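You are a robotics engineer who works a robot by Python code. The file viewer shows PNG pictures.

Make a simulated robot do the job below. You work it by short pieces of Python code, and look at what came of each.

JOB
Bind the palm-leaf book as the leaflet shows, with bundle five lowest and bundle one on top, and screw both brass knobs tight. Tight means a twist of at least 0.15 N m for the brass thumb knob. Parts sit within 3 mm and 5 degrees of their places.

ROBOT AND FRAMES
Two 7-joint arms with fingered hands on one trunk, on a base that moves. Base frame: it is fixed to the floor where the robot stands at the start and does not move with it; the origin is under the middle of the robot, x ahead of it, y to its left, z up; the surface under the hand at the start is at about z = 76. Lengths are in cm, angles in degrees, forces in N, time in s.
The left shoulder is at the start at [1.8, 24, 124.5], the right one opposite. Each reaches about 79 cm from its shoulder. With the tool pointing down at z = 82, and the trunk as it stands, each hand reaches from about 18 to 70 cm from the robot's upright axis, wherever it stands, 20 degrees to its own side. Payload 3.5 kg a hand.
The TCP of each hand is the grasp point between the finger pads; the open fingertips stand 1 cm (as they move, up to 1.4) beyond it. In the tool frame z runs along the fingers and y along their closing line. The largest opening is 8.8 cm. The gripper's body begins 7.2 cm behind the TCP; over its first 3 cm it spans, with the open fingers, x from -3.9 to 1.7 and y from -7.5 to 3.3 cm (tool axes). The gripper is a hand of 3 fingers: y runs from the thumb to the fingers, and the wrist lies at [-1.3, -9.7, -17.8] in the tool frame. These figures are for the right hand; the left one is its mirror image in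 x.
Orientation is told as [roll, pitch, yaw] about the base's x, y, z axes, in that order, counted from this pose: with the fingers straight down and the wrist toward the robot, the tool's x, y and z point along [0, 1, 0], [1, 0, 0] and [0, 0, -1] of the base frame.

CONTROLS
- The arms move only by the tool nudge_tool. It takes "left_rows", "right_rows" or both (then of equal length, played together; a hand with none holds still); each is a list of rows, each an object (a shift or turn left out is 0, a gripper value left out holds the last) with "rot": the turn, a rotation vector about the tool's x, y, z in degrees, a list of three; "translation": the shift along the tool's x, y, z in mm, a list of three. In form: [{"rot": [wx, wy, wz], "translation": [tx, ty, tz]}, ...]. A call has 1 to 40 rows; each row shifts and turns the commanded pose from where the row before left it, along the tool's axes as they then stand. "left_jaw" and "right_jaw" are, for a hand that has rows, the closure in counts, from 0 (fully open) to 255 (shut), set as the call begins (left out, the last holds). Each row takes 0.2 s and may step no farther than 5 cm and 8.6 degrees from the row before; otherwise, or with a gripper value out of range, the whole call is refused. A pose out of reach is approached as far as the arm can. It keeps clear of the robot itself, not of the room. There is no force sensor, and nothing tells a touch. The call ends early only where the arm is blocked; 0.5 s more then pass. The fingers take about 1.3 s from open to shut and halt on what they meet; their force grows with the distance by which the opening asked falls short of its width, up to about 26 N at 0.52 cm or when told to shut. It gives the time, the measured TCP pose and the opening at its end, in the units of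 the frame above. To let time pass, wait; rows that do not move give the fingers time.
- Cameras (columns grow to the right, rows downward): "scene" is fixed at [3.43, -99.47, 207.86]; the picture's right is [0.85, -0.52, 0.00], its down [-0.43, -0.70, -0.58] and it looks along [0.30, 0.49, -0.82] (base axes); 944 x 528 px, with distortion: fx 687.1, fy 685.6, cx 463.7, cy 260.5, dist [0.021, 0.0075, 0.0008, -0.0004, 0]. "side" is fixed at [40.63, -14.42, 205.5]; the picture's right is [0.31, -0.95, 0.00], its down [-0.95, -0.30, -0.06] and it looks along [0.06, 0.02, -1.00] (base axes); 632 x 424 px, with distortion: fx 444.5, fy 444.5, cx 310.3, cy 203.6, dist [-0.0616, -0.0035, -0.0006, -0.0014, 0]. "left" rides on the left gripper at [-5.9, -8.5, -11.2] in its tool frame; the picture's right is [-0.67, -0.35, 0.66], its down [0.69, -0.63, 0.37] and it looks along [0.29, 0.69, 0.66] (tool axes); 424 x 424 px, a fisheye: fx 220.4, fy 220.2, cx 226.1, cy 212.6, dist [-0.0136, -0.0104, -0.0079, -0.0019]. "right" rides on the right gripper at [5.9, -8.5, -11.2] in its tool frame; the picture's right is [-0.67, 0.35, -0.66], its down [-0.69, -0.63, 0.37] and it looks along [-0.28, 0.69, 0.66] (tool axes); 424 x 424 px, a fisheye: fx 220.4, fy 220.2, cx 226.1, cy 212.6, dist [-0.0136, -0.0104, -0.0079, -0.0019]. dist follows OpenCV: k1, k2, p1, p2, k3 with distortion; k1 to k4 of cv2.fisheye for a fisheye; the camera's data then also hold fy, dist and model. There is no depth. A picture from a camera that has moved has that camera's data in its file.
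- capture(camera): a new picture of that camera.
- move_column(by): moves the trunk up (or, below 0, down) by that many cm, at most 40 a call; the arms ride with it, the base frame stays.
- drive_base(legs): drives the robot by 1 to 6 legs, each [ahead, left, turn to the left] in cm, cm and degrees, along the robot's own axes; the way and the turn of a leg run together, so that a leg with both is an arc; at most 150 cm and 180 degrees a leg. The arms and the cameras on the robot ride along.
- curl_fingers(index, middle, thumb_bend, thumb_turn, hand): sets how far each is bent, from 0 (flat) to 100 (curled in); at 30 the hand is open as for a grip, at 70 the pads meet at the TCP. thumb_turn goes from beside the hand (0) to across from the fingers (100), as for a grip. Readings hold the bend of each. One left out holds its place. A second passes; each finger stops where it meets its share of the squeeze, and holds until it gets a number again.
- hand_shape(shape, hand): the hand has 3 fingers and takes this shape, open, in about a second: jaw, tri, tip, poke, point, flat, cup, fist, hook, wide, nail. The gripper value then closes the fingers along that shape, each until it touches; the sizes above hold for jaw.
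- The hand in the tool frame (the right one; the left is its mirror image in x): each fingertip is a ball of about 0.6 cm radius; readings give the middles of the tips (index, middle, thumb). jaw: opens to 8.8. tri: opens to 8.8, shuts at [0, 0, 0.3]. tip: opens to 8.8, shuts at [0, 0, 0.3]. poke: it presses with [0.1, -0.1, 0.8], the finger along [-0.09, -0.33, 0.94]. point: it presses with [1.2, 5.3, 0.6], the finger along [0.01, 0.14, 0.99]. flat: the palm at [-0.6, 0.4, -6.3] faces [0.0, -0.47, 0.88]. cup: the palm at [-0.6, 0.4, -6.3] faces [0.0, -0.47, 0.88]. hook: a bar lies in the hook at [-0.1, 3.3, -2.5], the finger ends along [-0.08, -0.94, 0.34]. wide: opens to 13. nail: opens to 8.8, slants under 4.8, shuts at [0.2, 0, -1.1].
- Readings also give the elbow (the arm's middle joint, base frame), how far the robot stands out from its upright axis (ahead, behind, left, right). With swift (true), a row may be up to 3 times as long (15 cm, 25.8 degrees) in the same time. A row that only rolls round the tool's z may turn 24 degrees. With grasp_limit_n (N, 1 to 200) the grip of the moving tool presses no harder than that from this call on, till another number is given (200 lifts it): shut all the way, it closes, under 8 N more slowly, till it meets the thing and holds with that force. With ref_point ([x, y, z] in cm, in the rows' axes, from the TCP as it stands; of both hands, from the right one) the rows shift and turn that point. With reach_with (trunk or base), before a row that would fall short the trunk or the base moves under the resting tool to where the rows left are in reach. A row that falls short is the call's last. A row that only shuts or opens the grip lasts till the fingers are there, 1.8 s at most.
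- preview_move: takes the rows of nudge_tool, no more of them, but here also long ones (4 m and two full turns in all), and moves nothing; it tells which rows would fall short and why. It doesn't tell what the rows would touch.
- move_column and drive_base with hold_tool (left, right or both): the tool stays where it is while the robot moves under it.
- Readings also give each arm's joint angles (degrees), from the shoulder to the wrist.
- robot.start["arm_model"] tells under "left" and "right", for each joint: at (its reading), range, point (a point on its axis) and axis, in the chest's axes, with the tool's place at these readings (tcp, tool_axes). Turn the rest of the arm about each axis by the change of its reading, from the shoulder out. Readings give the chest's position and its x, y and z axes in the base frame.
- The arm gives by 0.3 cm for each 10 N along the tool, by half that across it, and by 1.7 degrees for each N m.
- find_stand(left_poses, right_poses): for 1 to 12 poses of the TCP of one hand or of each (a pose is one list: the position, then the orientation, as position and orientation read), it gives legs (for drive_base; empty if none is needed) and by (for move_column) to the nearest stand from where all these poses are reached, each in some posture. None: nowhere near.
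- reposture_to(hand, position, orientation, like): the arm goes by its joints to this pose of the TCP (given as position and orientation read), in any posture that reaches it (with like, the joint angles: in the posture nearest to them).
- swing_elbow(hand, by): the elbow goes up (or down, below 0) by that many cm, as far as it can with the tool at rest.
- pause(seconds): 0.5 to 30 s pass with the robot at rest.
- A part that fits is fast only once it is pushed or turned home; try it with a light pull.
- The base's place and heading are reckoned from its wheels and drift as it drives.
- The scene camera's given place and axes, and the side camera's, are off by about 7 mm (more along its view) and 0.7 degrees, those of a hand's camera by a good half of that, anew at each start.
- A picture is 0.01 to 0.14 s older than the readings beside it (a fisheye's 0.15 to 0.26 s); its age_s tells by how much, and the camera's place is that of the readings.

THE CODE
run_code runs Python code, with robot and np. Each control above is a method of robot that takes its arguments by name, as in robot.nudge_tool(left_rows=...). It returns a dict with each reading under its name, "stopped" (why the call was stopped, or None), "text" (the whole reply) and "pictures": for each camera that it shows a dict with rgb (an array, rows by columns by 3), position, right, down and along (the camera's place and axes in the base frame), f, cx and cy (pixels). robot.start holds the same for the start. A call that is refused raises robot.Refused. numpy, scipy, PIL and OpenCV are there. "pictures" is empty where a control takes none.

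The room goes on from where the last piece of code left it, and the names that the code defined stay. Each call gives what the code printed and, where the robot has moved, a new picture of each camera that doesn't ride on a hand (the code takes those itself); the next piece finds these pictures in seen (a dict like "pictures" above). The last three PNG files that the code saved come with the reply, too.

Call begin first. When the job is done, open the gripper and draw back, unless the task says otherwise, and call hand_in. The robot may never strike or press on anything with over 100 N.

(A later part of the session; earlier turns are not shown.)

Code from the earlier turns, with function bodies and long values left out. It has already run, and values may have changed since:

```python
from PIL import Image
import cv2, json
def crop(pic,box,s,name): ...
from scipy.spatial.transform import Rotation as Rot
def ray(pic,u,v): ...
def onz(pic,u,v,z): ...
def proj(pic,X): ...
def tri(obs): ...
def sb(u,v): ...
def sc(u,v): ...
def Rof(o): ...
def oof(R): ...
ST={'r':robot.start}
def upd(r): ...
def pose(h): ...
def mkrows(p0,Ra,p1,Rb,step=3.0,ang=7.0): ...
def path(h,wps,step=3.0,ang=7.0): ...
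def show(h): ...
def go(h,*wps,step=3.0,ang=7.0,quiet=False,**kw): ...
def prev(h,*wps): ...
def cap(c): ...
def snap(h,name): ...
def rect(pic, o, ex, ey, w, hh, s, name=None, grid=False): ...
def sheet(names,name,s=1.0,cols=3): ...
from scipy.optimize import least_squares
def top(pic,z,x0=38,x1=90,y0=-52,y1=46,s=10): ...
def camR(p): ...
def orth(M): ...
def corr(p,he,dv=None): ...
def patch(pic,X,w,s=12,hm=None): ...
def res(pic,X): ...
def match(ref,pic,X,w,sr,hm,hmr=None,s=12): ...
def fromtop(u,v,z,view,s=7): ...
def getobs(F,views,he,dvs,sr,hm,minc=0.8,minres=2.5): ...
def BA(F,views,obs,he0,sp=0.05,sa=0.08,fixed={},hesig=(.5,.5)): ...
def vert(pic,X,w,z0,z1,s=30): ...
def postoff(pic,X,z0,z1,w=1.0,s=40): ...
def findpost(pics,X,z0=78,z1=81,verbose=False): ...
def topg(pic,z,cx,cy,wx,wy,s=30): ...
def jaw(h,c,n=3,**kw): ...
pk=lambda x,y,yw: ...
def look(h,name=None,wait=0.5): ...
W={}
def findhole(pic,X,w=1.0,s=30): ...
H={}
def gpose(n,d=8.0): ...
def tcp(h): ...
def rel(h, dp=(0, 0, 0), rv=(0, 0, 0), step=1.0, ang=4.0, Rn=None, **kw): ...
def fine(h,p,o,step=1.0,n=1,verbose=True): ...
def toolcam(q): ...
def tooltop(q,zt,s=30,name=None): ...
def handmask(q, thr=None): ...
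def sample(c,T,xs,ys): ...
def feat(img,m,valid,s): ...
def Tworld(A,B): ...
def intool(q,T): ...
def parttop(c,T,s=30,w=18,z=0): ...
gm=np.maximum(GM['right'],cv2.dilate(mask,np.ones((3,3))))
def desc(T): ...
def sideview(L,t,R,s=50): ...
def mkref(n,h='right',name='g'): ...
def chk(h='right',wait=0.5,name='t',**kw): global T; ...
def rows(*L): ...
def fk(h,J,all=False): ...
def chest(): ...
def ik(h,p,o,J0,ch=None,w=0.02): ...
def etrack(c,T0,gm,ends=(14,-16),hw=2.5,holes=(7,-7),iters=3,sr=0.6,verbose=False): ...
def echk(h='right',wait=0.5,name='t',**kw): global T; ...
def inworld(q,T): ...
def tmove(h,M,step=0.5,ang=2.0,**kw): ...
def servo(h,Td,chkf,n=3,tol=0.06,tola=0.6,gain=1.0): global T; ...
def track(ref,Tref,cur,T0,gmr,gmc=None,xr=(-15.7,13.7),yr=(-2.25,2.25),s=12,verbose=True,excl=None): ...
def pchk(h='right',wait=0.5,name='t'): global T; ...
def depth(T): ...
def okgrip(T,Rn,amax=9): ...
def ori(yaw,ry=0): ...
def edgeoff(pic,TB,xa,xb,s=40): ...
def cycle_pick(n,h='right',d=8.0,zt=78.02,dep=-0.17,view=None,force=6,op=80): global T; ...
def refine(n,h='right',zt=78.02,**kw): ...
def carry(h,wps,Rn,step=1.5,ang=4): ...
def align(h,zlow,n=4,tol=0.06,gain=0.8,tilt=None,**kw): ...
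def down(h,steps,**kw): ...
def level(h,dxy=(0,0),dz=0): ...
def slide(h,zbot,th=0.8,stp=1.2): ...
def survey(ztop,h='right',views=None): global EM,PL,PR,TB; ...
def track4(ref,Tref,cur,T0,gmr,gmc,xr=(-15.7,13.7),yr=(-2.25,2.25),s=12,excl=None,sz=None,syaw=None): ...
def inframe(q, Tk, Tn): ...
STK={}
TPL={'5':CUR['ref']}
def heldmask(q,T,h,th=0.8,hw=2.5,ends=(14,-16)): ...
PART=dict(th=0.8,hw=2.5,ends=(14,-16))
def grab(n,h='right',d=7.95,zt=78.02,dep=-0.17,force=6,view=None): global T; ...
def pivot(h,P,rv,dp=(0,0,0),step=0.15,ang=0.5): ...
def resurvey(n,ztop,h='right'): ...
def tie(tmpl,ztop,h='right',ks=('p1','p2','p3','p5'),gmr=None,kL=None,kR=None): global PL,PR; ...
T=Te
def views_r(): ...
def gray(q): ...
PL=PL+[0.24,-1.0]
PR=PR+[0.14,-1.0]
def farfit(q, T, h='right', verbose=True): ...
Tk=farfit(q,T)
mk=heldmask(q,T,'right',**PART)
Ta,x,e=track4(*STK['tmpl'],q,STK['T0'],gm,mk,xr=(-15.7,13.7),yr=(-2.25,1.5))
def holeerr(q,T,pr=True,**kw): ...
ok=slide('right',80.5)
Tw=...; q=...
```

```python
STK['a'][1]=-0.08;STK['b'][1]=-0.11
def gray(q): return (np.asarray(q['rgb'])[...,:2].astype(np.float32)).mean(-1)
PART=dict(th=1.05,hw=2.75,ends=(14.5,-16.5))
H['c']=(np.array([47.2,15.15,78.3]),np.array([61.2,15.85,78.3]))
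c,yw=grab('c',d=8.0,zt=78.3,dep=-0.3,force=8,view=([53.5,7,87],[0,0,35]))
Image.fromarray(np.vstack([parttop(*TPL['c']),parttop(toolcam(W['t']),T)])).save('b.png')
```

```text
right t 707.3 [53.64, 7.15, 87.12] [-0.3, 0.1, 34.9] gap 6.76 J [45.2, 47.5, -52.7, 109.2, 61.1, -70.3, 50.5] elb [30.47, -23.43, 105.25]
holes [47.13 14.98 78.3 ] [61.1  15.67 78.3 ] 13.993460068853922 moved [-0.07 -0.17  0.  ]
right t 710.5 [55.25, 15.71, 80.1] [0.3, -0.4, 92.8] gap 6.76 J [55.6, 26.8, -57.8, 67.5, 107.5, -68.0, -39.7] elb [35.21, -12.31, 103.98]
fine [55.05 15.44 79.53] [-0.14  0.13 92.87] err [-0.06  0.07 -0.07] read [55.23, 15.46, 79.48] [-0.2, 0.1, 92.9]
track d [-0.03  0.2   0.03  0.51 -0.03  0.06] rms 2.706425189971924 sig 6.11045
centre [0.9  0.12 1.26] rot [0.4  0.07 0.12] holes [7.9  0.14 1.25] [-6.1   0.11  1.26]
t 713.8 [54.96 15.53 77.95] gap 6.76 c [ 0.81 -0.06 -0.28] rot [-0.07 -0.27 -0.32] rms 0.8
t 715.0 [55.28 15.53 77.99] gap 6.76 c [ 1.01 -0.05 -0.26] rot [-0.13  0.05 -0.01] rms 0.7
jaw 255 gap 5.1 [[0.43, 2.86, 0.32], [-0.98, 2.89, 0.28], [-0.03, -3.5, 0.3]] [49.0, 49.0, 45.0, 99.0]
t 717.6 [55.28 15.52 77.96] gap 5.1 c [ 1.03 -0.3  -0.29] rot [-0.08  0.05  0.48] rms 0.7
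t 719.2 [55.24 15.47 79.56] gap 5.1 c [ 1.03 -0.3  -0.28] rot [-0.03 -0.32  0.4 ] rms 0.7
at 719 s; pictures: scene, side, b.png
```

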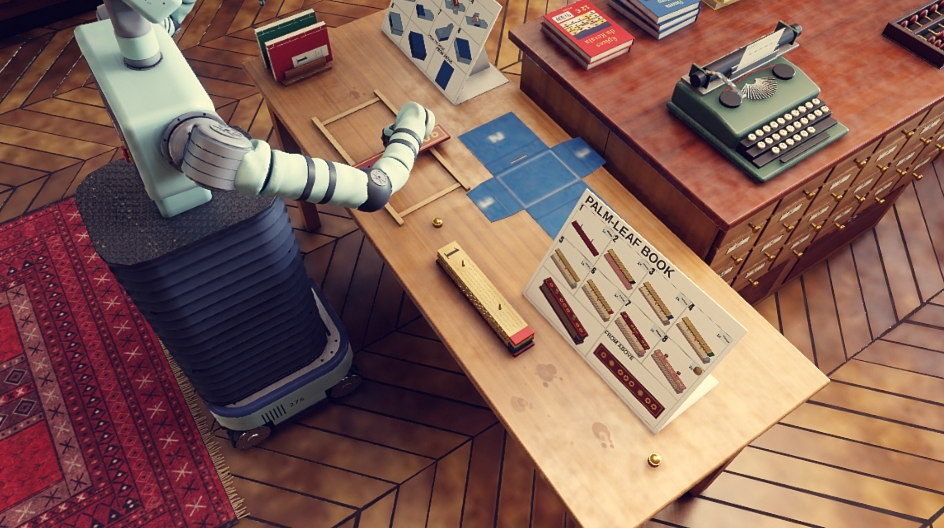

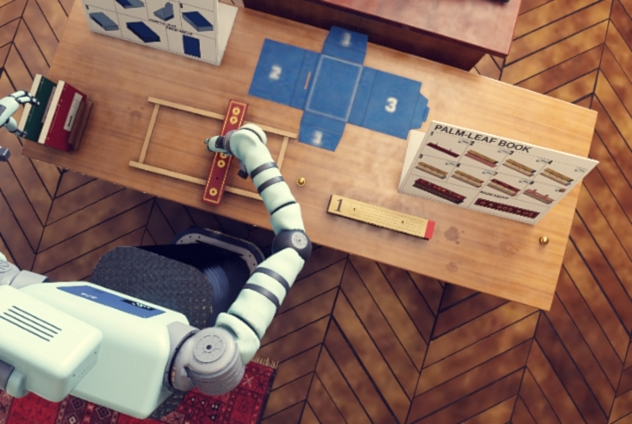

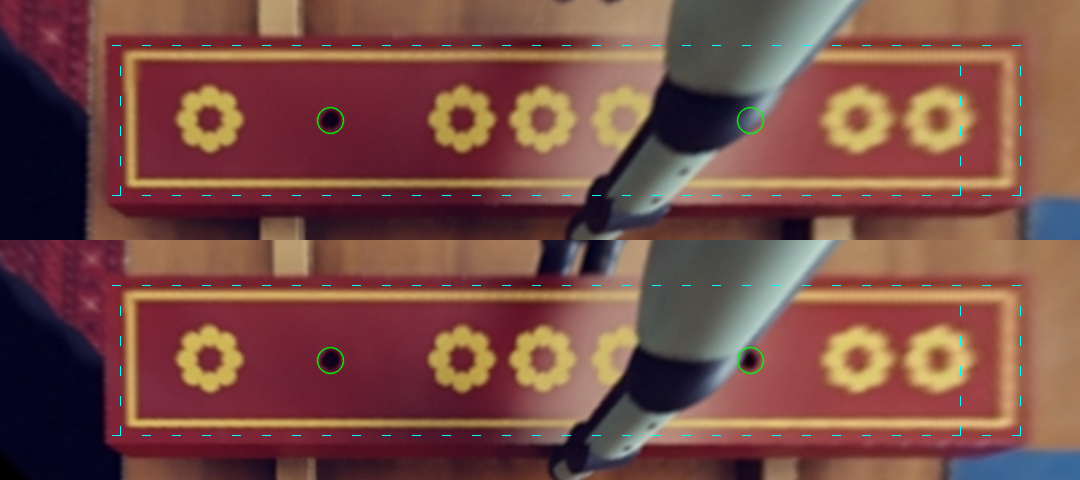

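```python
def carry(h,wps,Rn,step=1.5,ang=4,rmsmax=4):
    for w in wps:
        r=go(h,w,step=step,ang=ang,quiet=True);q=pchk(h)
        if r['stopped'] or not okgrip(T,Rn,6) or ST['rms']>rmsmax: print('GRIP?');return False
    show(h);return True
m=(PL+PR)/2
ok=carry('right',[([55,15,82],[0,0,92]),([53,5,83],[0,0,58]),([52,-5,86],[0,0,22]),([51,-20,86.3],[0,0,4]),([m[0]+0.3,m[1]-1.05,85.6],[0,0,2.3])],np.eye(3),rmsmax=7)
if ok: ok=align('right',84.0,tilt=0.5,tol=0.075,n=5);print(ok)
crop(W['t'],(0,0,424,424),2.3,'a.png');Image.fromarray(parttop(toolcam(W['t']),T)).save('b.png')
```

```text
t 720.5 [55.12 14.89 81.8 ] gap 5.1 c [ 1.03 -0.3  -0.28] rot [-0.14 -0.46  0.38] rms 0.7
t 723.7 [52.96  5.2  83.06] gap 5.1 c [ 1.02 -0.29 -0.27] rot [-0.29 -0.3   0.25] rms 4.2
t 726.5 [51.85 -5.09 86.05] gap 4.95 c [ 1.04 -0.29 -0.29] rot [ 0.65 -0.04  0.68] rms 3.4
t 729.8 [ 50.83 -19.86  86.24] gap 4.95 c [ 1.02 -0.29 -0.29] rot [ 0.82 -0.09  0.61] rms 4.5
t 732.6 [ 50.8  -33.3   85.39] gap 4.97 c [ 1.02 -0.31 -0.29] rot [0.06 0.06 0.15] rms 4.8
right t 732.6 [50.94, -33.32, 85.42] [0.1, 0.4, 2.5] gap 4.97 J [17.9, 87.3, -39.8, 90.3, 88.2, -29.8, 17.4] elb [15.92, -35.41, 117.0]
   eL [-0.1   0.05] eR [-0.03  0.05] z 84.72 84.68 stack d [-0.02 -0.01 -0.07] dyaw -0.05
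t 733.9 [ 51.02 -33.34  84.84] gap 4.97 c [ 1.03 -0.31 -0.29] rot [ 0.17 -0.02  0.15] rms 4.7
   eL [ 0.03 -0.  ] eR [ 0.09 -0.  ] z 84.06 84.12 stack d [ 0.07 -0.   -0.02] dyaw 0.09
t 734.9 [ 50.89 -33.23  84.85] gap 5.05 c [ 1.01 -0.27 -0.31] rot [-0.09  1.06  1.11] rms 4.7
   eL [0.19 0.03] eR [-0.1   0.02] z 84.07 83.91 stack d [0.02 0.08 0.11] dyaw 0.17
t 735.9 [ 50.97 -33.37  84.81] gap 5.05 c [ 1.01 -0.27 -0.31] rot [-0.12  1.05  1.13] rms 4.7
   eL [0.1  0.04] eR [0.02 0.04] z 84.21 84.07 stack d [ 0.06 -0.08 -0.08] dyaw 0.06
t 736.9 [ 51.01 -33.37  84.86] gap 5.18 c [ 1.   -0.33 -0.25] rot [-0.13 -1.02 -0.4 ] rms 4.8
   eL [-0.22 -0.09] eR [ 0.14 -0.06] z 83.82 84.17 stack d [ 0.15 -0.02  0.06] dyaw 0.17
t 738.2 [ 50.96 -33.42  84.99] gap 5.19 c [ 1.02 -0.31 -0.24] rot [-0.19 -1.33 -0.16] rms 4.8
   eL [-0.   -0.03] eR [ 0.05 -0.02] z 83.97 84.36 stack d [ 0.07 -0.09  0.01] dyaw 0.02
True
at 738 s; pictures: scene, side, a.png, b.png
```

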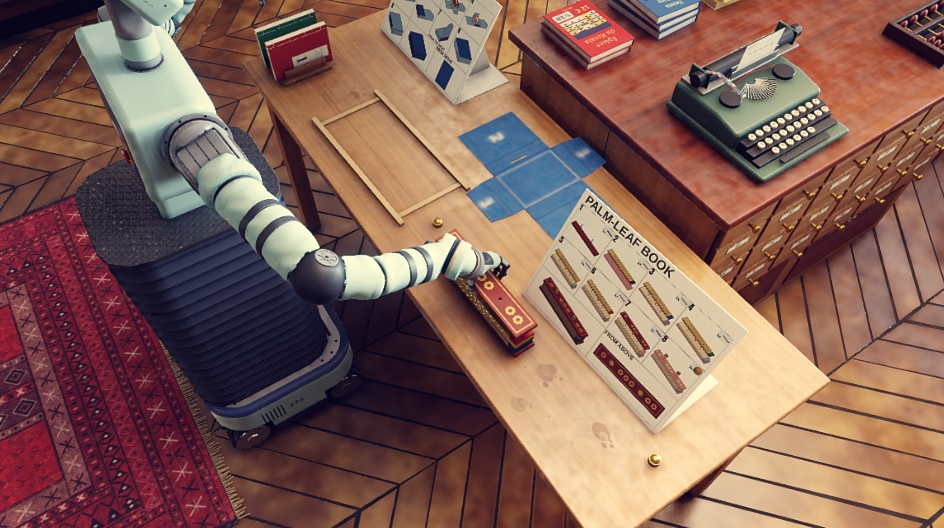

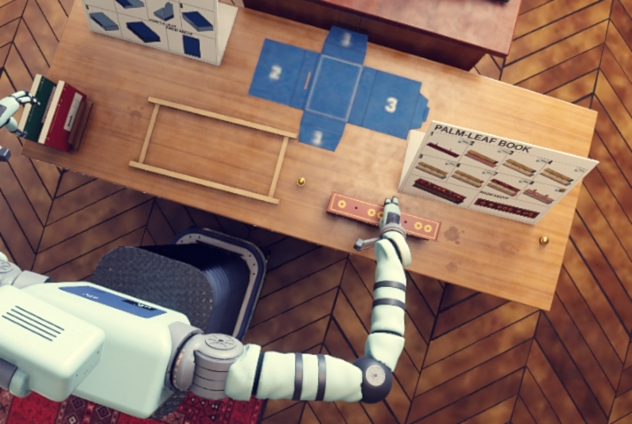

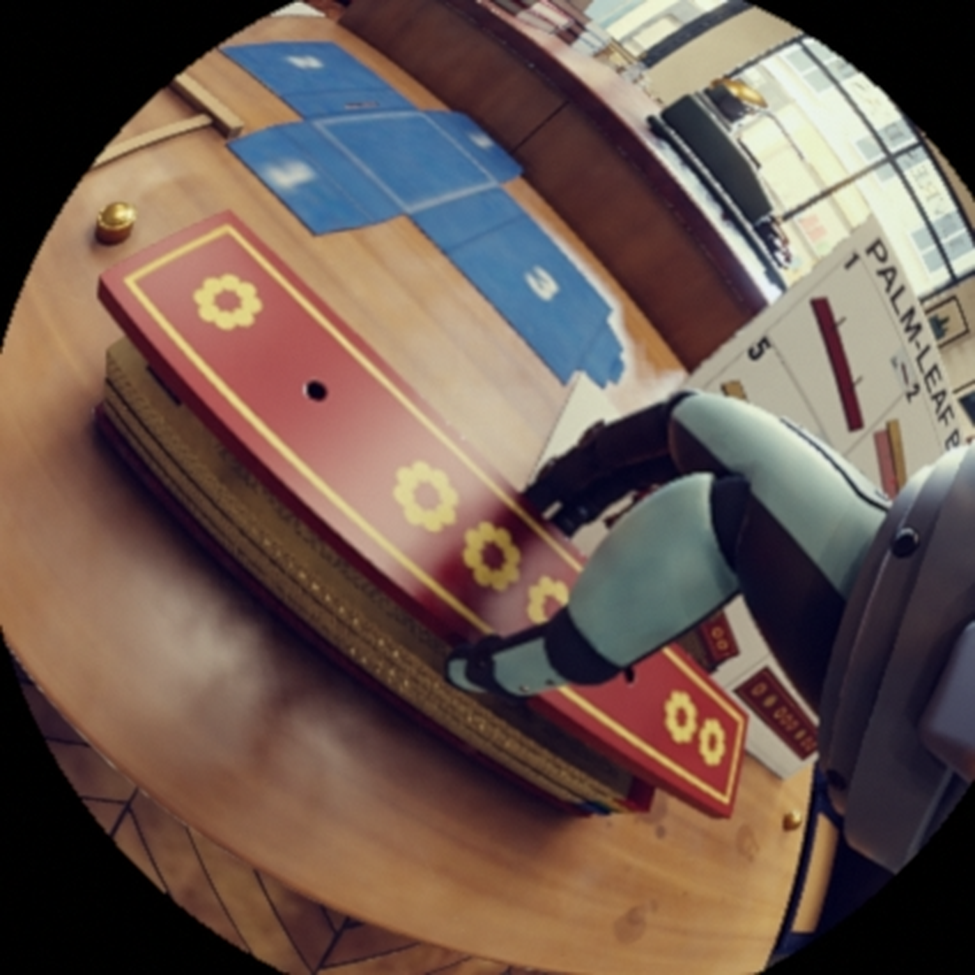

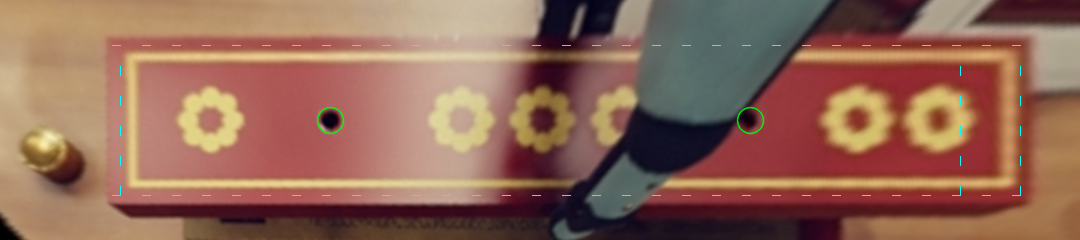

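```python
ok=down('right',[0.4,0.4,0.4,0.4,0.4]);print(ok)
crop(W['t'],(40,60,380,400),3,'a.png')
```

```text
t 739.4 [ 51.04 -33.38  84.5 ] gap 5.02 c [ 1.03 -0.28 -0.26] rot [ 0.36 -0.98  0.27] rms 4.7
   eL [0.08 0.01] eR [0.03 0.01] z 83.68 84.0 stack d [ 0.12 -0.07 -0.13] dyaw 0.04
t 740.7 [ 50.96 -33.19  84.19] gap 5.05 c [ 1.02 -0.29 -0.27] rot [ 0.37 -0.63  0.12] rms 4.7
   eL [0.02 0.05] eR [0.01 0.05] z 83.26 83.48 stack d [0.08 0.07 0.03] dyaw 0.04
t 741.9 [ 50.95 -33.34  83.83] gap 5.04 c [ 1.02 -0.3  -0.27] rot [ 0.2  -0.09  0.21] rms 4.8
   eL [0.03 0.06] eR [-0.01  0.06] z 83.01 83.08 stack d [ 0.06 -0.06  0.  ] dyaw 0.12
t 743.0 [ 50.98 -33.21  83.46] gap 5.04 c [ 1.03 -0.3  -0.27] rot [0.16 0.01 0.13] rms 4.8
   eL [0.04 0.07] eR [0.01 0.06] z 82.6 82.69 stack d [0.08 0.06 0.03] dyaw 0.14
t 744.2 [ 51.03 -33.37  83.06] gap 5.07 c [ 1.02 -0.3  -0.27] rot [0.37 0.32 0.07] rms 4.8
   eL [0.02 0.1 ] eR [0.02 0.1 ] z 82.24 82.23 stack d [ 0.13 -0.14  0.04] dyaw 0.10
True
at 744 s; pictures: scene, side, a.png
```

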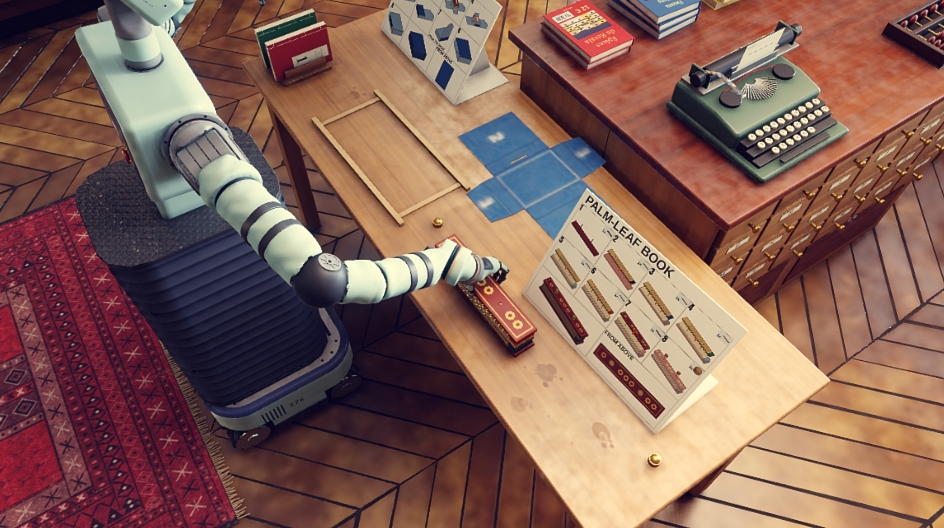

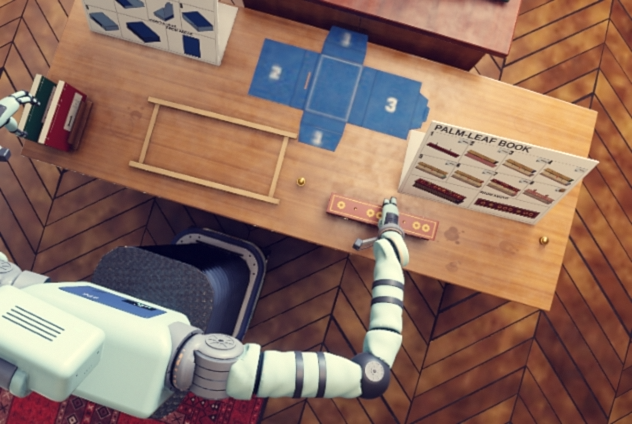

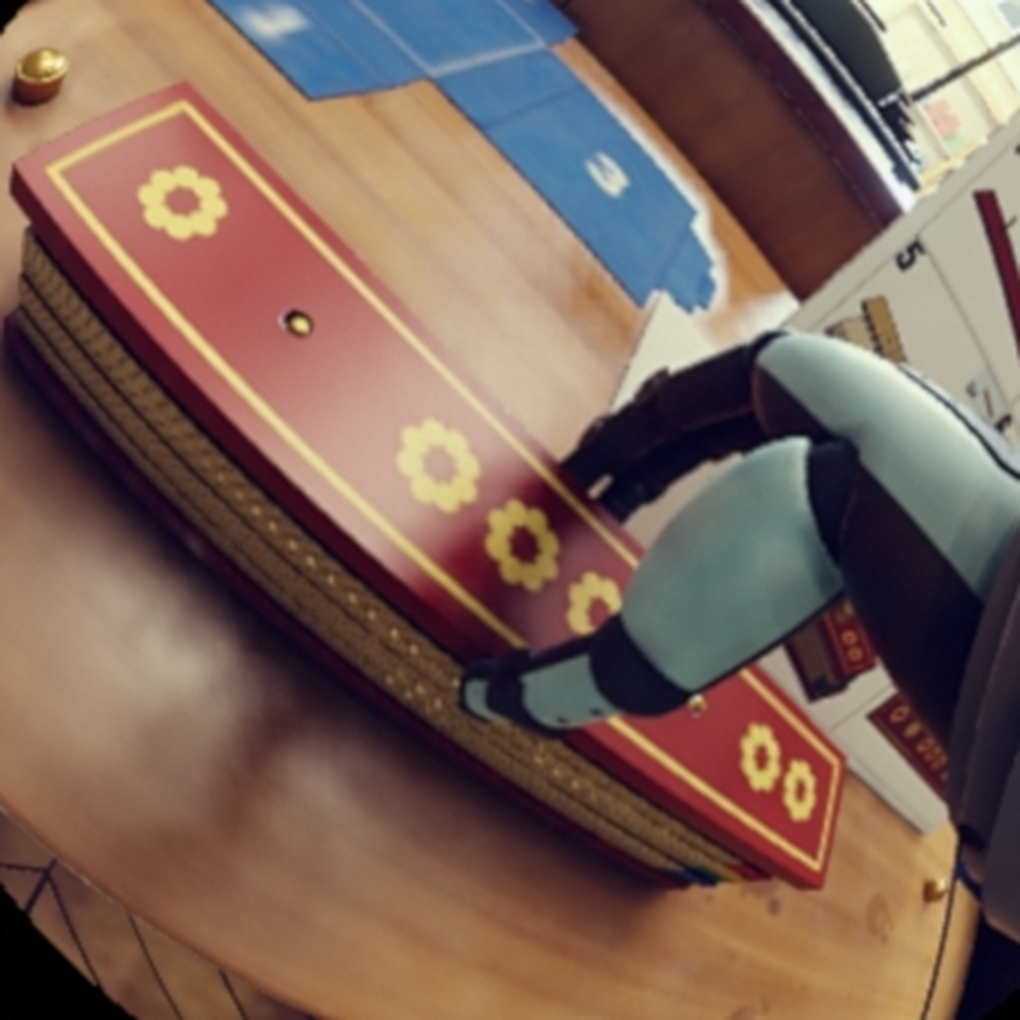

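```python
ok=slide('right',81.25,th=1.05);print(ok)
jaw('right',55,n=4);q=pchk();Tw=inworld(q,T);print(Tw[0],oof(Tw[1]))
crop(W['t'],(40,60,380,400),3,'c.png')
rel('right',[0,0,5],step=2)
go('right',([52,-14,88],[0,0,10]))
KV={'k1':([56,-13,83],[0,0,0]),'k2':([52,-11,84],[0,-25,20]),'k3':([49,-9,83],[0,-40,10])}
prev('right',*KV.values())
```

```text
t 746.2 [ 50.87 -33.33  81.93] gap 5.07 c [ 1.02 -0.29 -0.3 ] rot [0.47 0.37 0.23] rms 4.8
True
jaw 55 gap 6.88 [[0.55, 3.97, 0.4], [-0.99, 4.01, 0.33], [0.05, -4.23, 0.25]] [39.0, 39.0, 39.0, 99.0]
t 748.4 [ 50.86 -33.33  81.92] gap 6.88 c [ 1.02 -0.27 -0.32] rot [0.38 0.36 0.22] rms 4.8
[ 50.55 -32.32  82.23] [0.06 0.26 1.9 ]
right t 752.0 [52.17, -13.93, 87.97] [0.0, -0.2, 10.0] gap 6.88 J [27.4, 74.9, -39.5, 114.4, 61.3, -57.8, 58.4] elb [19.87, -33.39, 111.97]
every row is in reach
right fingertips at the last pose, as now bent (base frame): [[52.1, -7.8, 85.3], [52.4, -9.3, 85.3], [45.9, -9.4, 80.1]]
at 752 s; pictures: scene, side, c.png
```

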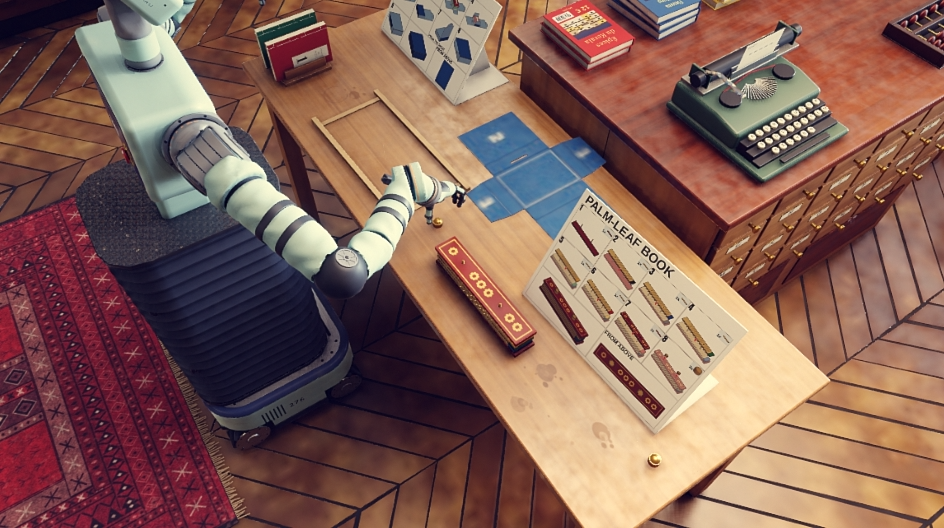

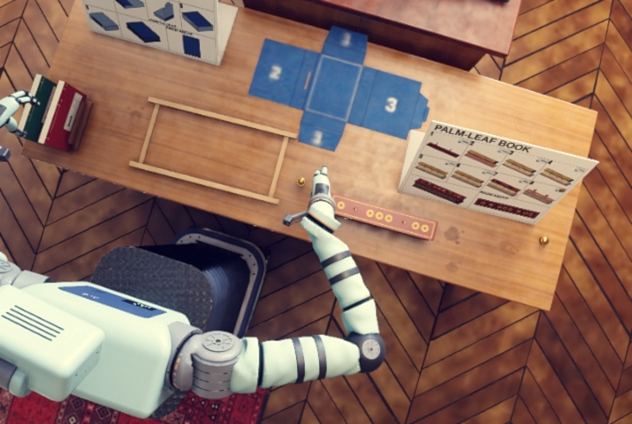

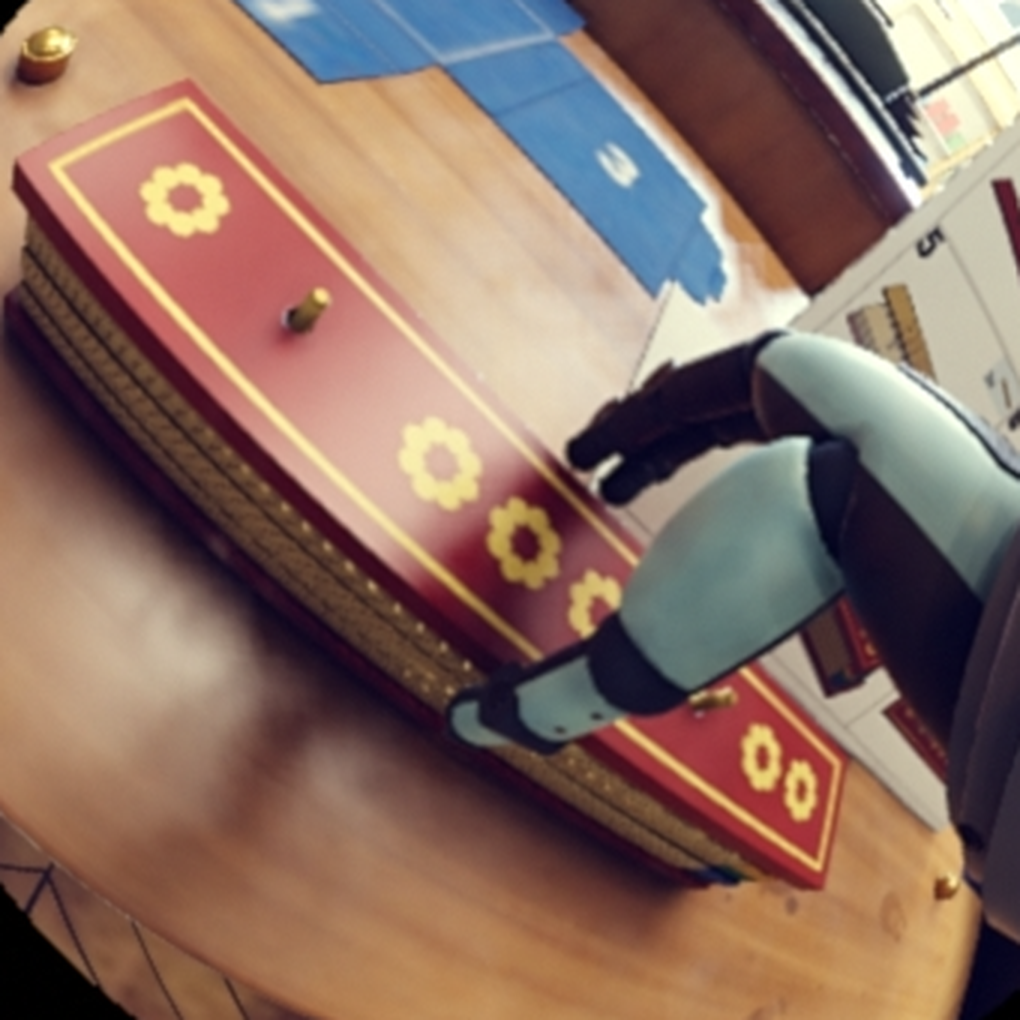

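```python
for k,w in {'k1':([57,-13,85],[0,0,0]),'k2':([56,-9,81],[0,0,20]),'k3':([50,-8,84],[0,-35,10])}.items():
    go('right',w);look('right',k)
def ring(pic,c,r,z,n=48):
    a=np.linspace(0,2*np.pi,n);return proj(pic,np.stack([c[0]+r*np.cos(a),c[1]+r*np.sin(a),np.full(n,z)],1))
def zoom(pic,X,half=28,s=8,rings=()):
    u,v=proj(pic,X);u0,v0=int(u-half),int(v-half)
    im=np.asarray(Image.fromarray(np.asarray(pic['rgb'])).crop((u0,v0,u0+2*half,v0+2*half)).resize((2*half*s,2*half*s),Image.BICUBIC)).copy()
    for pts in rings:
        for p in (pts-[u0,v0]+0.5)*s: cv2.circle(im,(int(p[0]),int(p[1])),1,(0,255,0),-1)
    return im
K1=np.array([53.55,-8.2])
Image.fromarray(np.vstack([np.hstack([zoom(W[k],[*K1,77]) for k in ('k1','k2','k3')]),np.hstack([zoom(W[k],[*K1,77],rings=[ring(W[k],K1,1.2,76.05,24),ring(W[k],K1,1.2,77.35,24)]) for k in ('k1','k2','k3')])])).save('a.png')
```

```text
right t 752.9 [57.04, -12.93, 84.8] [-0.1, 0.2, -0.2] gap 6.89 J [32.8, 62.9, -41.7, 103.2, 55.6, -66.0, 67.4] elb [23.18, -30.01, 107.79]
right t 754.3 [55.81, -9.01, 81.42] [-0.1, 0.1, 20.1] gap 6.89 J [33.7, 60.5, -47.7, 99.3, 58.9, -51.2, 42.1] elb [24.24, -29.24, 106.48]
right t 756.5 [49.88, -7.84, 84.13] [0.1, -34.9, 10.2] gap 6.89 J [-6.5, 42.3, -20.0, 117.1, -8.4, -29.2, 60.7] elb [6.77, -25.39, 96.6]
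at 757 s; pictures: scene, side, a.png
```

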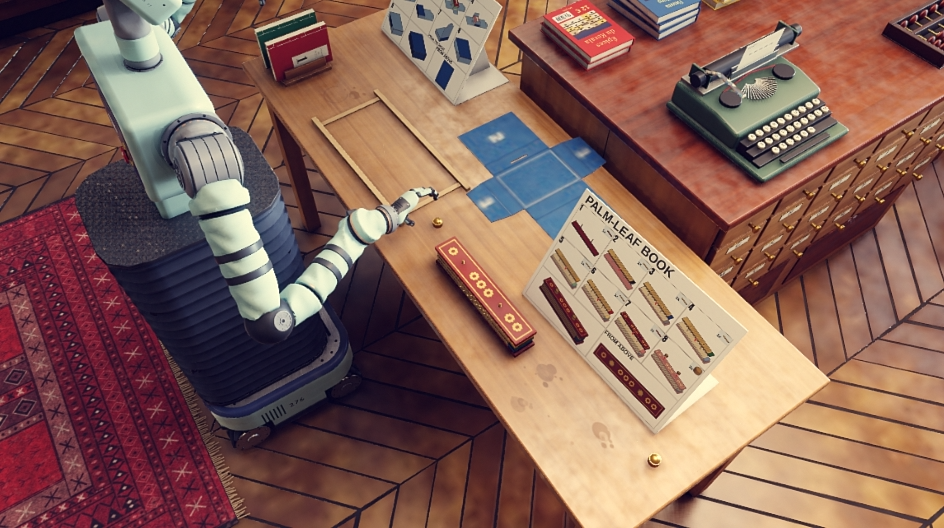

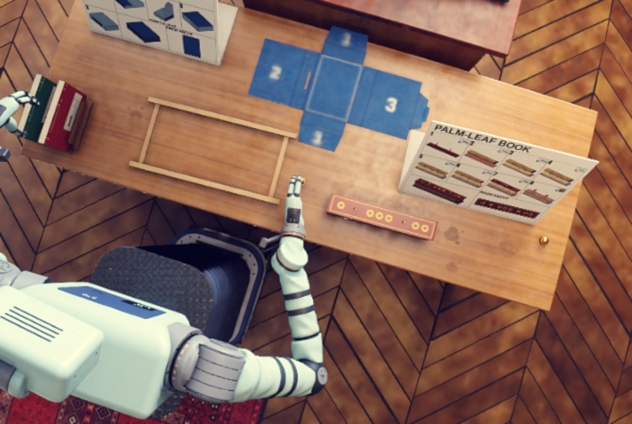

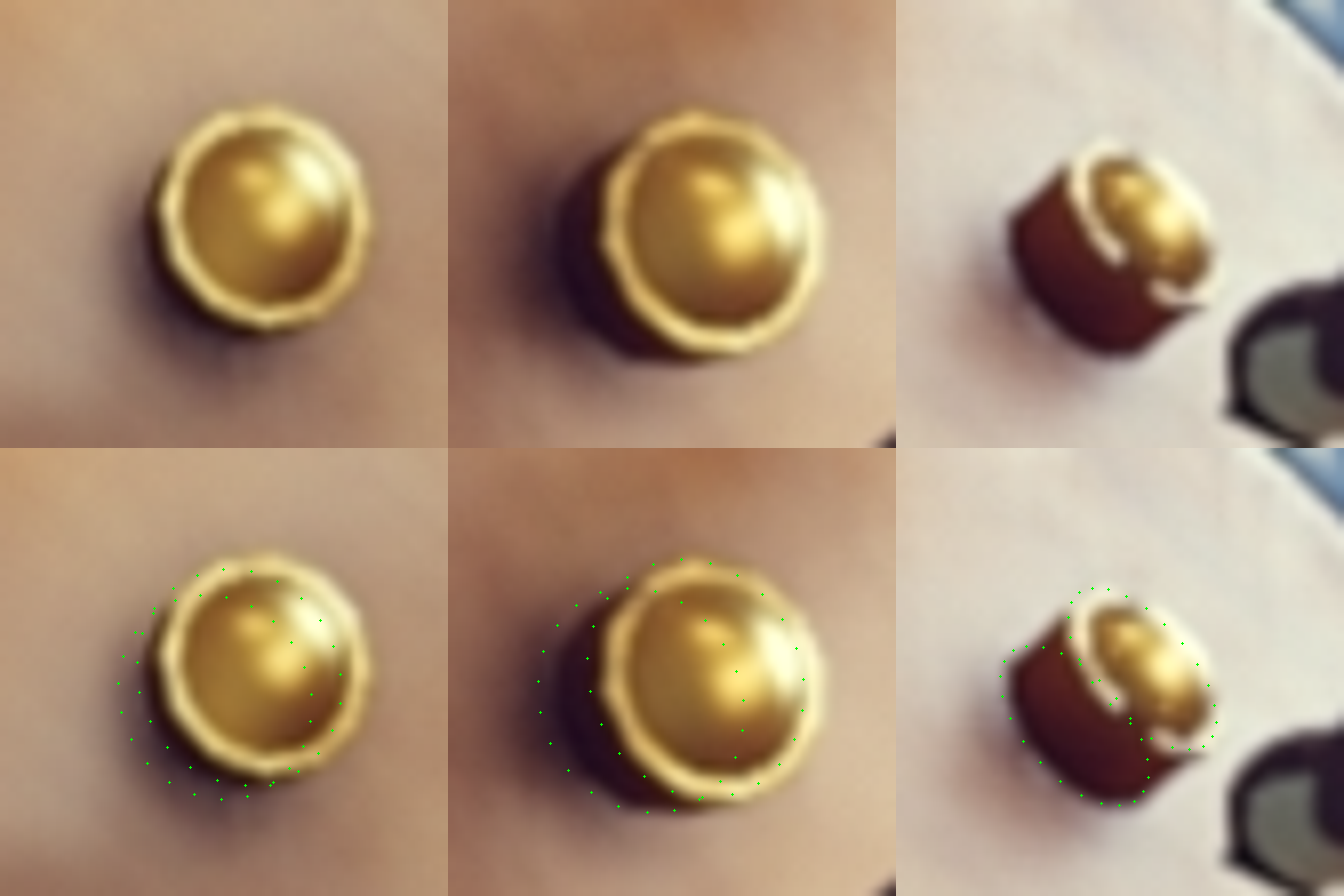

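```python
def rimfit(pic,X,R=None,sr=0.7,mk=None,rr=(0.88,1.07,1.3)):
    # centre of the bright rim in the plane through X (normal R[:,2])
    R=np.eye(3) if R is None else R;X=np.array(X,float);s=40
    g=np.arange(-(sr+1.6),sr+1.6+.001,1/s);xs,ys=np.meshgrid(g,g);mm=sample(pic,(X,R),xs,ys)
    rgb=np.asarray(pic['rgb']).astype(np.float32);I=cv2.remap(rgb[...,0]*0.5+rgb[...,1]-0.5*rgb[...,2],mm[...,0],mm[...,1],cv2.INTER_CUBIC)
    ok=np.ones_like(I) if mk is None else (cv2.remap(mk,mm[...,0],mm[...,1],cv2.INTER_NEAREST,borderValue=255)==0).astype(np.float32)
    a=np.linspace(0,2*np.pi,72,endpoint=False)
    def score(cx,cy):
        v=[];o=1
        for r in rr:
            u=((cx+r*np.cos(a)-g[0])*s).astype(np.float32)[None];w=((cy+r*np.sin(a)-g[0])*s).astype(np.float32)[None]
            v.append(cv2.remap(I,u,w,cv2.INTER_LINEAR)[0]);o=o*cv2.remap(ok,u,w,cv2.INTER_NEAREST)[0]
        d=np.minimum(v[1]-v[0],v[1]-v[2]);return (np.tanh(d/40)*o).sum()/72
    best=max((score(x,y),x,y) for x in np.arange(-sr,sr+.01,.06) for y in np.arange(-sr,sr+.01,.06))
    best=max((score(x,y),x,y) for x in best[1]+np.arange(-.06,.061,.01) for y in best[2]+np.arange(-.06,.061,.01))
    return X+best[1]*R[:,0]+best[2]*R[:,1],best[0]
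obs=[]
for k in ('k1','k2','k3'):
    X,sc_=rimfit(W[k],[*K1,77.45]);print(X,sc_);obs.append((W[k],*proj(W[k],X)))
print(tri(obs))
go('right',([48,-14,94],[0,0,5]),([45,-22,104],[0,0,0]))
r=upd(robot.drive_base(legs=[[0,-51,0]]));print(r['robot x, y, heading']);show('right');show('left')
```

```text
[53.88 -8.35 77.45] 0.83113617
[53.7  -8.31 77.45] 0.7609872
[53.43 -8.25 77.45] 0.23856479
(array([53.94, -8.36, 77.14]), [array([-0.4,  0.3]), array([ 0.6, -0.2]), array([-0.1,  0.1])])
right t 759.7 [44.81, -22.0, 104.01] [0.2, -0.3, -0.3] gap 6.89 J [-22.6, 92.9, 28.5, 126.8, 91.1, -68.1, 57.6] elb [9.16, -35.74, 122.04]
[5.51, -32.72, -1.0]
right t 762.9 [43.52, -73.29, 103.91] [-0.1, -0.2, -1.3] gap 6.89 J [-22.5, 93.1, 28.4, 126.9, 91.0, -68.2, 57.8] elb [7.87, -86.83, 122.24]
left t 762.9 [45.9, 4.36, 105.63] [-0.2, 0.0, 0.1] gap 6.62 J [17.5, 52.3, 21.2, 130.1, 104.3, -133.7, 74.2] elb [18.59, 15.02, 103.31]
at 763 s; pictures: scene, side
```

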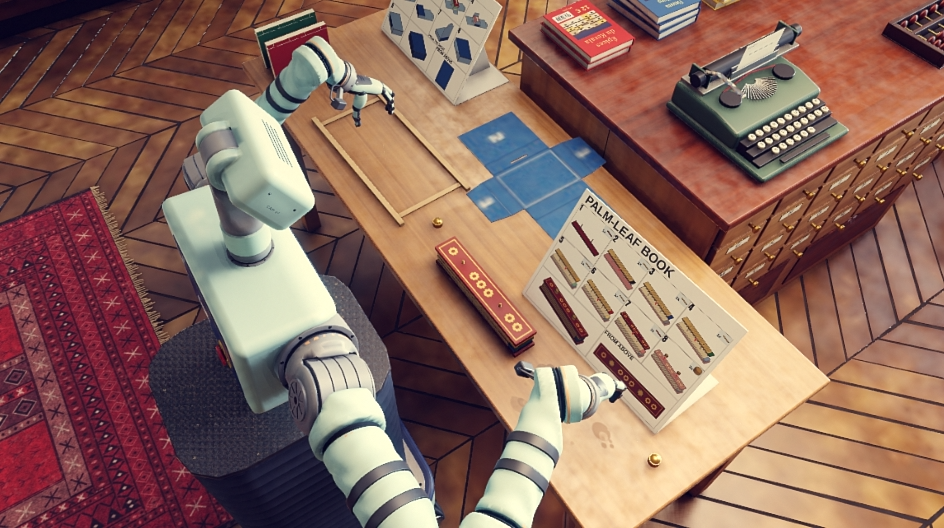

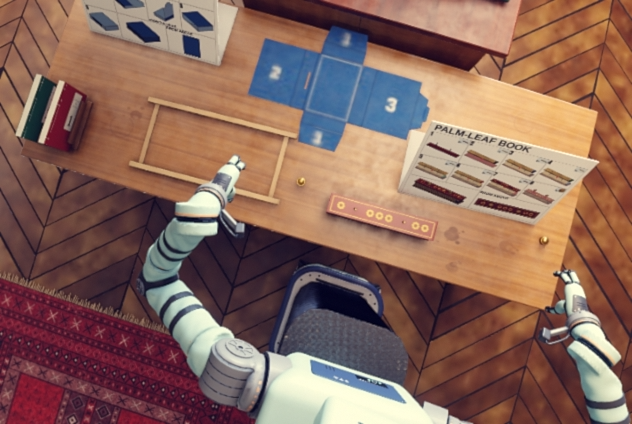

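```python
J,e,el=ik('right',[50,-50,96],[0,0,10],[25,20,0,110,60,-110,45]);print(J,e,el)
r=upd(robot.reposture_to(hand='right',position=[50,-50,96],orientation=[0,0,10],like=[float(j) for j in J]));show('right')
m=(PL+PR)/2
for k,w in {'p3':([m[0]-0.7,m[1]-7.0,91],[0,0,20]),'p2':([m[0]+.3,m[1]+3,90],[0,0,50]),'p1':([m[0]+1,m[1]-8,88],[0,0,80]),'p5':([m[0]+0.15,m[1]-10,88],[0,0,10])}.items():
    go('right',w);look('right',k)
T0=Tworld(np.array([*PL,82.25]),np.array([*PR,82.25]))
Image.fromarray(np.vstack([parttop(W[k],T0) for k in ['p1','p2','p3','p5']])).save('a.png')
go('right',([50,-55,92],[0,0,10]),([54,-82,88],[0,0,0]));q=look('right','k4')
Image.fromarray(topg(q,77.22,58,-79,10,12,35)).save('b.png')
```

```text
[  26.   11.   -7.  126.   62. -135.   62.] 0.0 [ 23. -61.  93.]
right t 764.8 [50.0, -49.85, 96.01] [-0.2, 0.3, 9.8] gap 6.89 J [32.0, 35.3, -21.8, 126.6, 70.4, -121.2, 78.2] elb [25.21, -71.62, 98.52]
right t 766.7 [49.65, -39.45, 91.11] [0.2, -0.2, 20.1] gap 6.89 J [34.2, 23.9, -35.3, 118.5, 55.6, -110.5, 70.1] elb [26.5, -65.5, 96.1]
right t 768.8 [50.82, -29.36, 90.0] [-0.2, 0.0, 50.2] gap 6.89 J [45.6, 17.4, -42.4, 101.1, 62.9, -91.6, 39.2] elb [31.23, -61.09, 98.73]
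right t 770.8 [51.58, -40.4, 88.06] [0.0, -0.3, 80.1] gap 6.89 J [42.6, 33.3, -36.2, 95.8, 95.3, -86.2, -9.4] elb [29.91, -69.22, 100.72]
right t 773.9 [50.77, -42.14, 87.94] [-0.4, -0.2, 9.9] gap 6.89 J [29.8, 23.3, -34.5, 115.3, 46.5, -107.9, 73.3] elb [24.5, -65.84, 94.96]
right t 778.5 [53.8, -81.97, 87.96] [0.0, 0.3, -0.1] gap 6.89 J [13.1, 53.3, 4.6, 89.2, 74.1, -75.3, 20.8] elb [15.67, -80.63, 102.23]
at 779 s; pictures: scene, side, a.png, b.png
```

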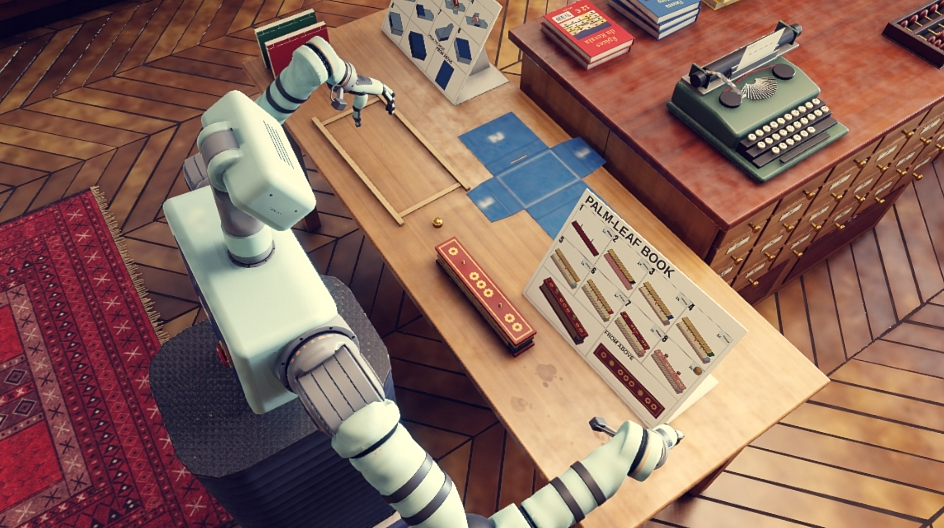

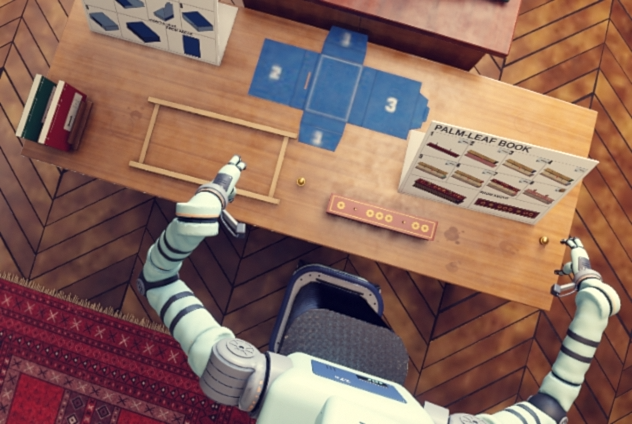

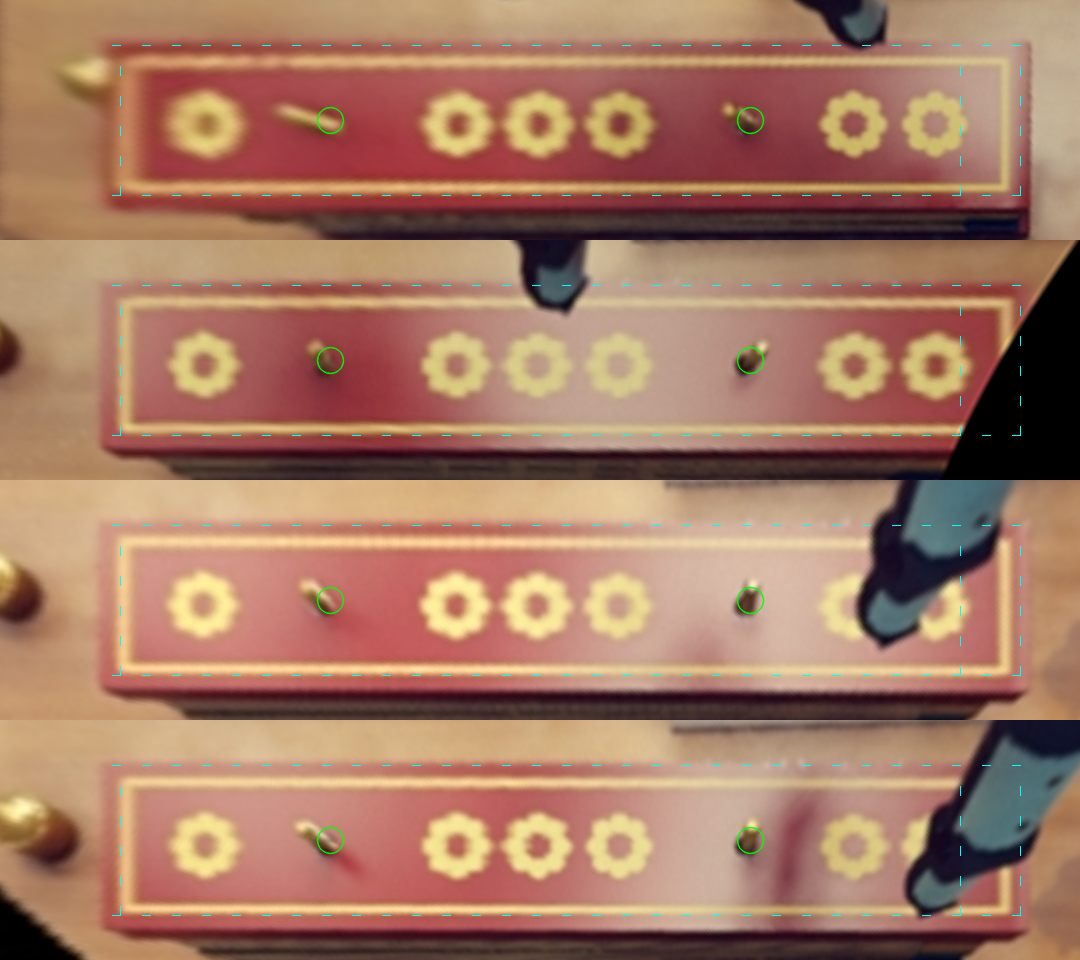

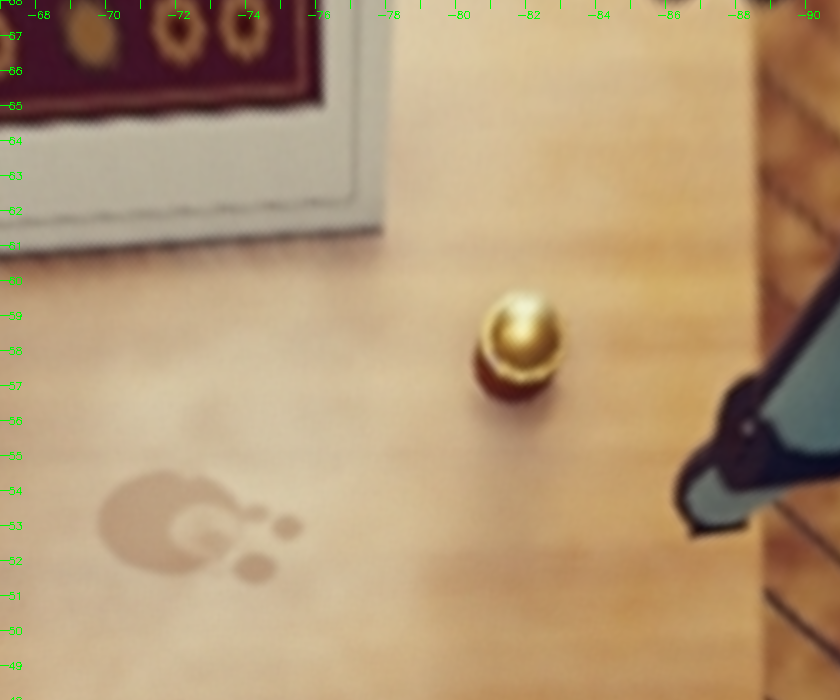

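```python
T0=Tworld(np.array([*(PL+[-0.18,0.15]),82.25]),np.array([*(PR+[-0.18,0.15]),82.25]))
ks=['p1','p2','p3','p5'];Ts=[]
for k in ks:
    Tk,x,e=track4(*TPL['c'],W[k],T0,gm,gm);Tk,x2,e=track4(*TPL['c'],W[k],Tk,gm,gm);print(k,x+x2,e);Ts.append((Tk,x+x2))
xm=np.mean([t[1] for t in Ts],0);xm[2]=0
TC=(T0[0]+xm[:3],Rot.from_rotvec([0,0,np.radians(xm[3])]).as_matrix()@T0[1]);print(TC[0],oof(TC[1]))
Cs={k:inframe(W[k],t[0],TC) for k,t in zip(ks,Ts)}
hl=TC[0]+7*TC[1][:,0];hr=TC[0]-7*TC[1][:,0];print(hl,hr)
def vert2(pic,X,s=100):
    im=vert(pic,X,1.2,81.5,84.3,s);cv2.line(im,(int(1.2*s),0),(int(1.2*s),im.shape[0]),(0,255,0),1);return im
Image.fromarray(np.vstack([np.hstack([vert2(Cs[k],X) for k in ks]) for X in (hl,hr)])).save('a.png')
```

```text
p1 [ 0.03  0.02 -0.05  0.02] 0.5529062151908875
p2 [-0.04  0.01  0.03 -0.11] 0.44960981607437134
p3 [-0.06  0.05  0.01 -0.22] 0.4008638262748718
p5 [-0.04  0.01 -0.01 -0.15] 0.45324620604515076
[ 50.31 -32.15  82.25] [0.   0.   1.88]
[ 50.08 -25.15  82.25] [ 50.54 -39.15  82.25]
at 779 s; pictures: a.png
```

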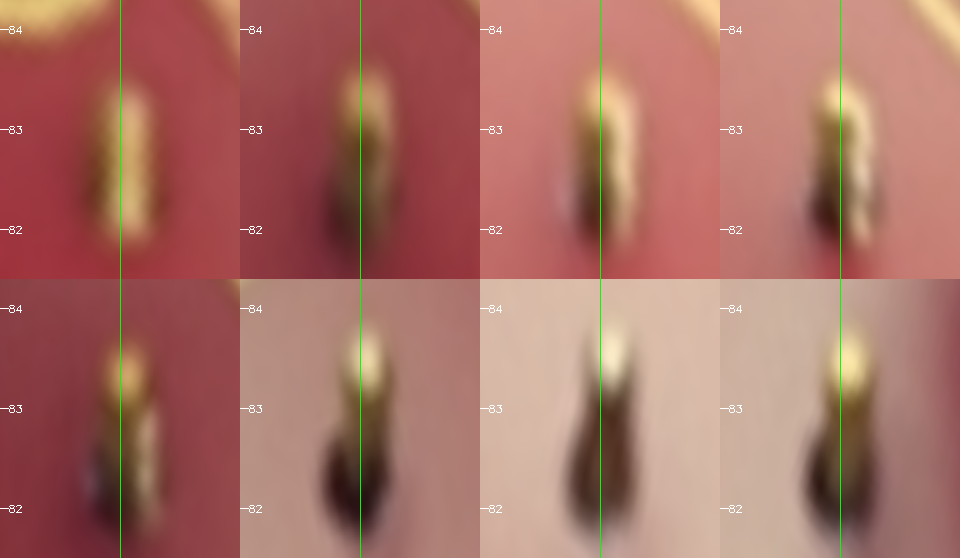

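```python
PRc=np.array([-7.09,0.02,0]);PLc=np.array([6.91,0.02,0])
ZR=77.22
K2,sc_=rimfit(W['k4'],[58.3,-81.9,ZR]);print(K2,sc_)
jaw('right',135,n=3)
yw=-5;Rk=Rof([0,0,yw]);ofs=np.array([-0.15,-0.03,0])
p=K2-Rk@ofs
go('right',([p[0],p[1],81],[0,0,yw]),step=2)
fine('right',[p[0],p[1],79.3],[0,0,yw])
q=look('right','k5');K2b,sc_=rimfit(q,K2,sr=0.4);print(K2b,sc_,tri([(W['k4'],*proj(W['k4'],K2)),(q,*proj(q,K2b))]))
t,R=q['tcp'];d=K2b-R@ofs-t;rel('right',[d[0],d[1],77.1-t[2]],step=0.4)
q=look('right','k6');K2c,sc_=rimfit(q,K2b,sr=0.4);t,R=q['tcp'];print(K2c,sc_,'in tool',R.T@(K2c-t),t)
Image.fromarray(np.hstack([zoom(W[k],X,half=45,s=6,rings=[ring(W[k],X,1.2,ZR,24)]) for k,X in (('k5',K2b),('k6',K2c))])).save('a.png')
```

```text
[ 58.38 -81.98  77.22] 0.21801087
jaw 135 gap 4.08 [[0.52, 2.7, 0.3], [-0.89, 2.65, 0.31], [0.0, -2.74, 0.31]] [51.0, 51.0, 52.0, 100.0]
right t 782.1 [58.42, -81.74, 80.83] [0.1, 0.2, -4.8] gap 4.08 J [22.2, 44.8, -1.4, 71.5, 62.4, -64.5, 15.8] elb [20.61, -77.12, 99.98]
fine [ 58.45 -81.97  79.33] [-0.08 -0.23 -5.24] err [ 0.03 -0.14  0.03] read [58.31, -82.05, 79.45] [-0.1, -0.2, -5.3]
[ 58.29 -81.93  77.22] 0.21356398 (array([ 58.44, -82.02,  77.06]), [array([-0.2,  0.2]), array([ 0.3, -0.4])])
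[ 58.28 -82.01  77.22] 0.07243273 in tool [-0.07  0.07  0.04] [ 58.21 -81.93  77.26]
at 785 s; pictures: scene, side, a.png
```

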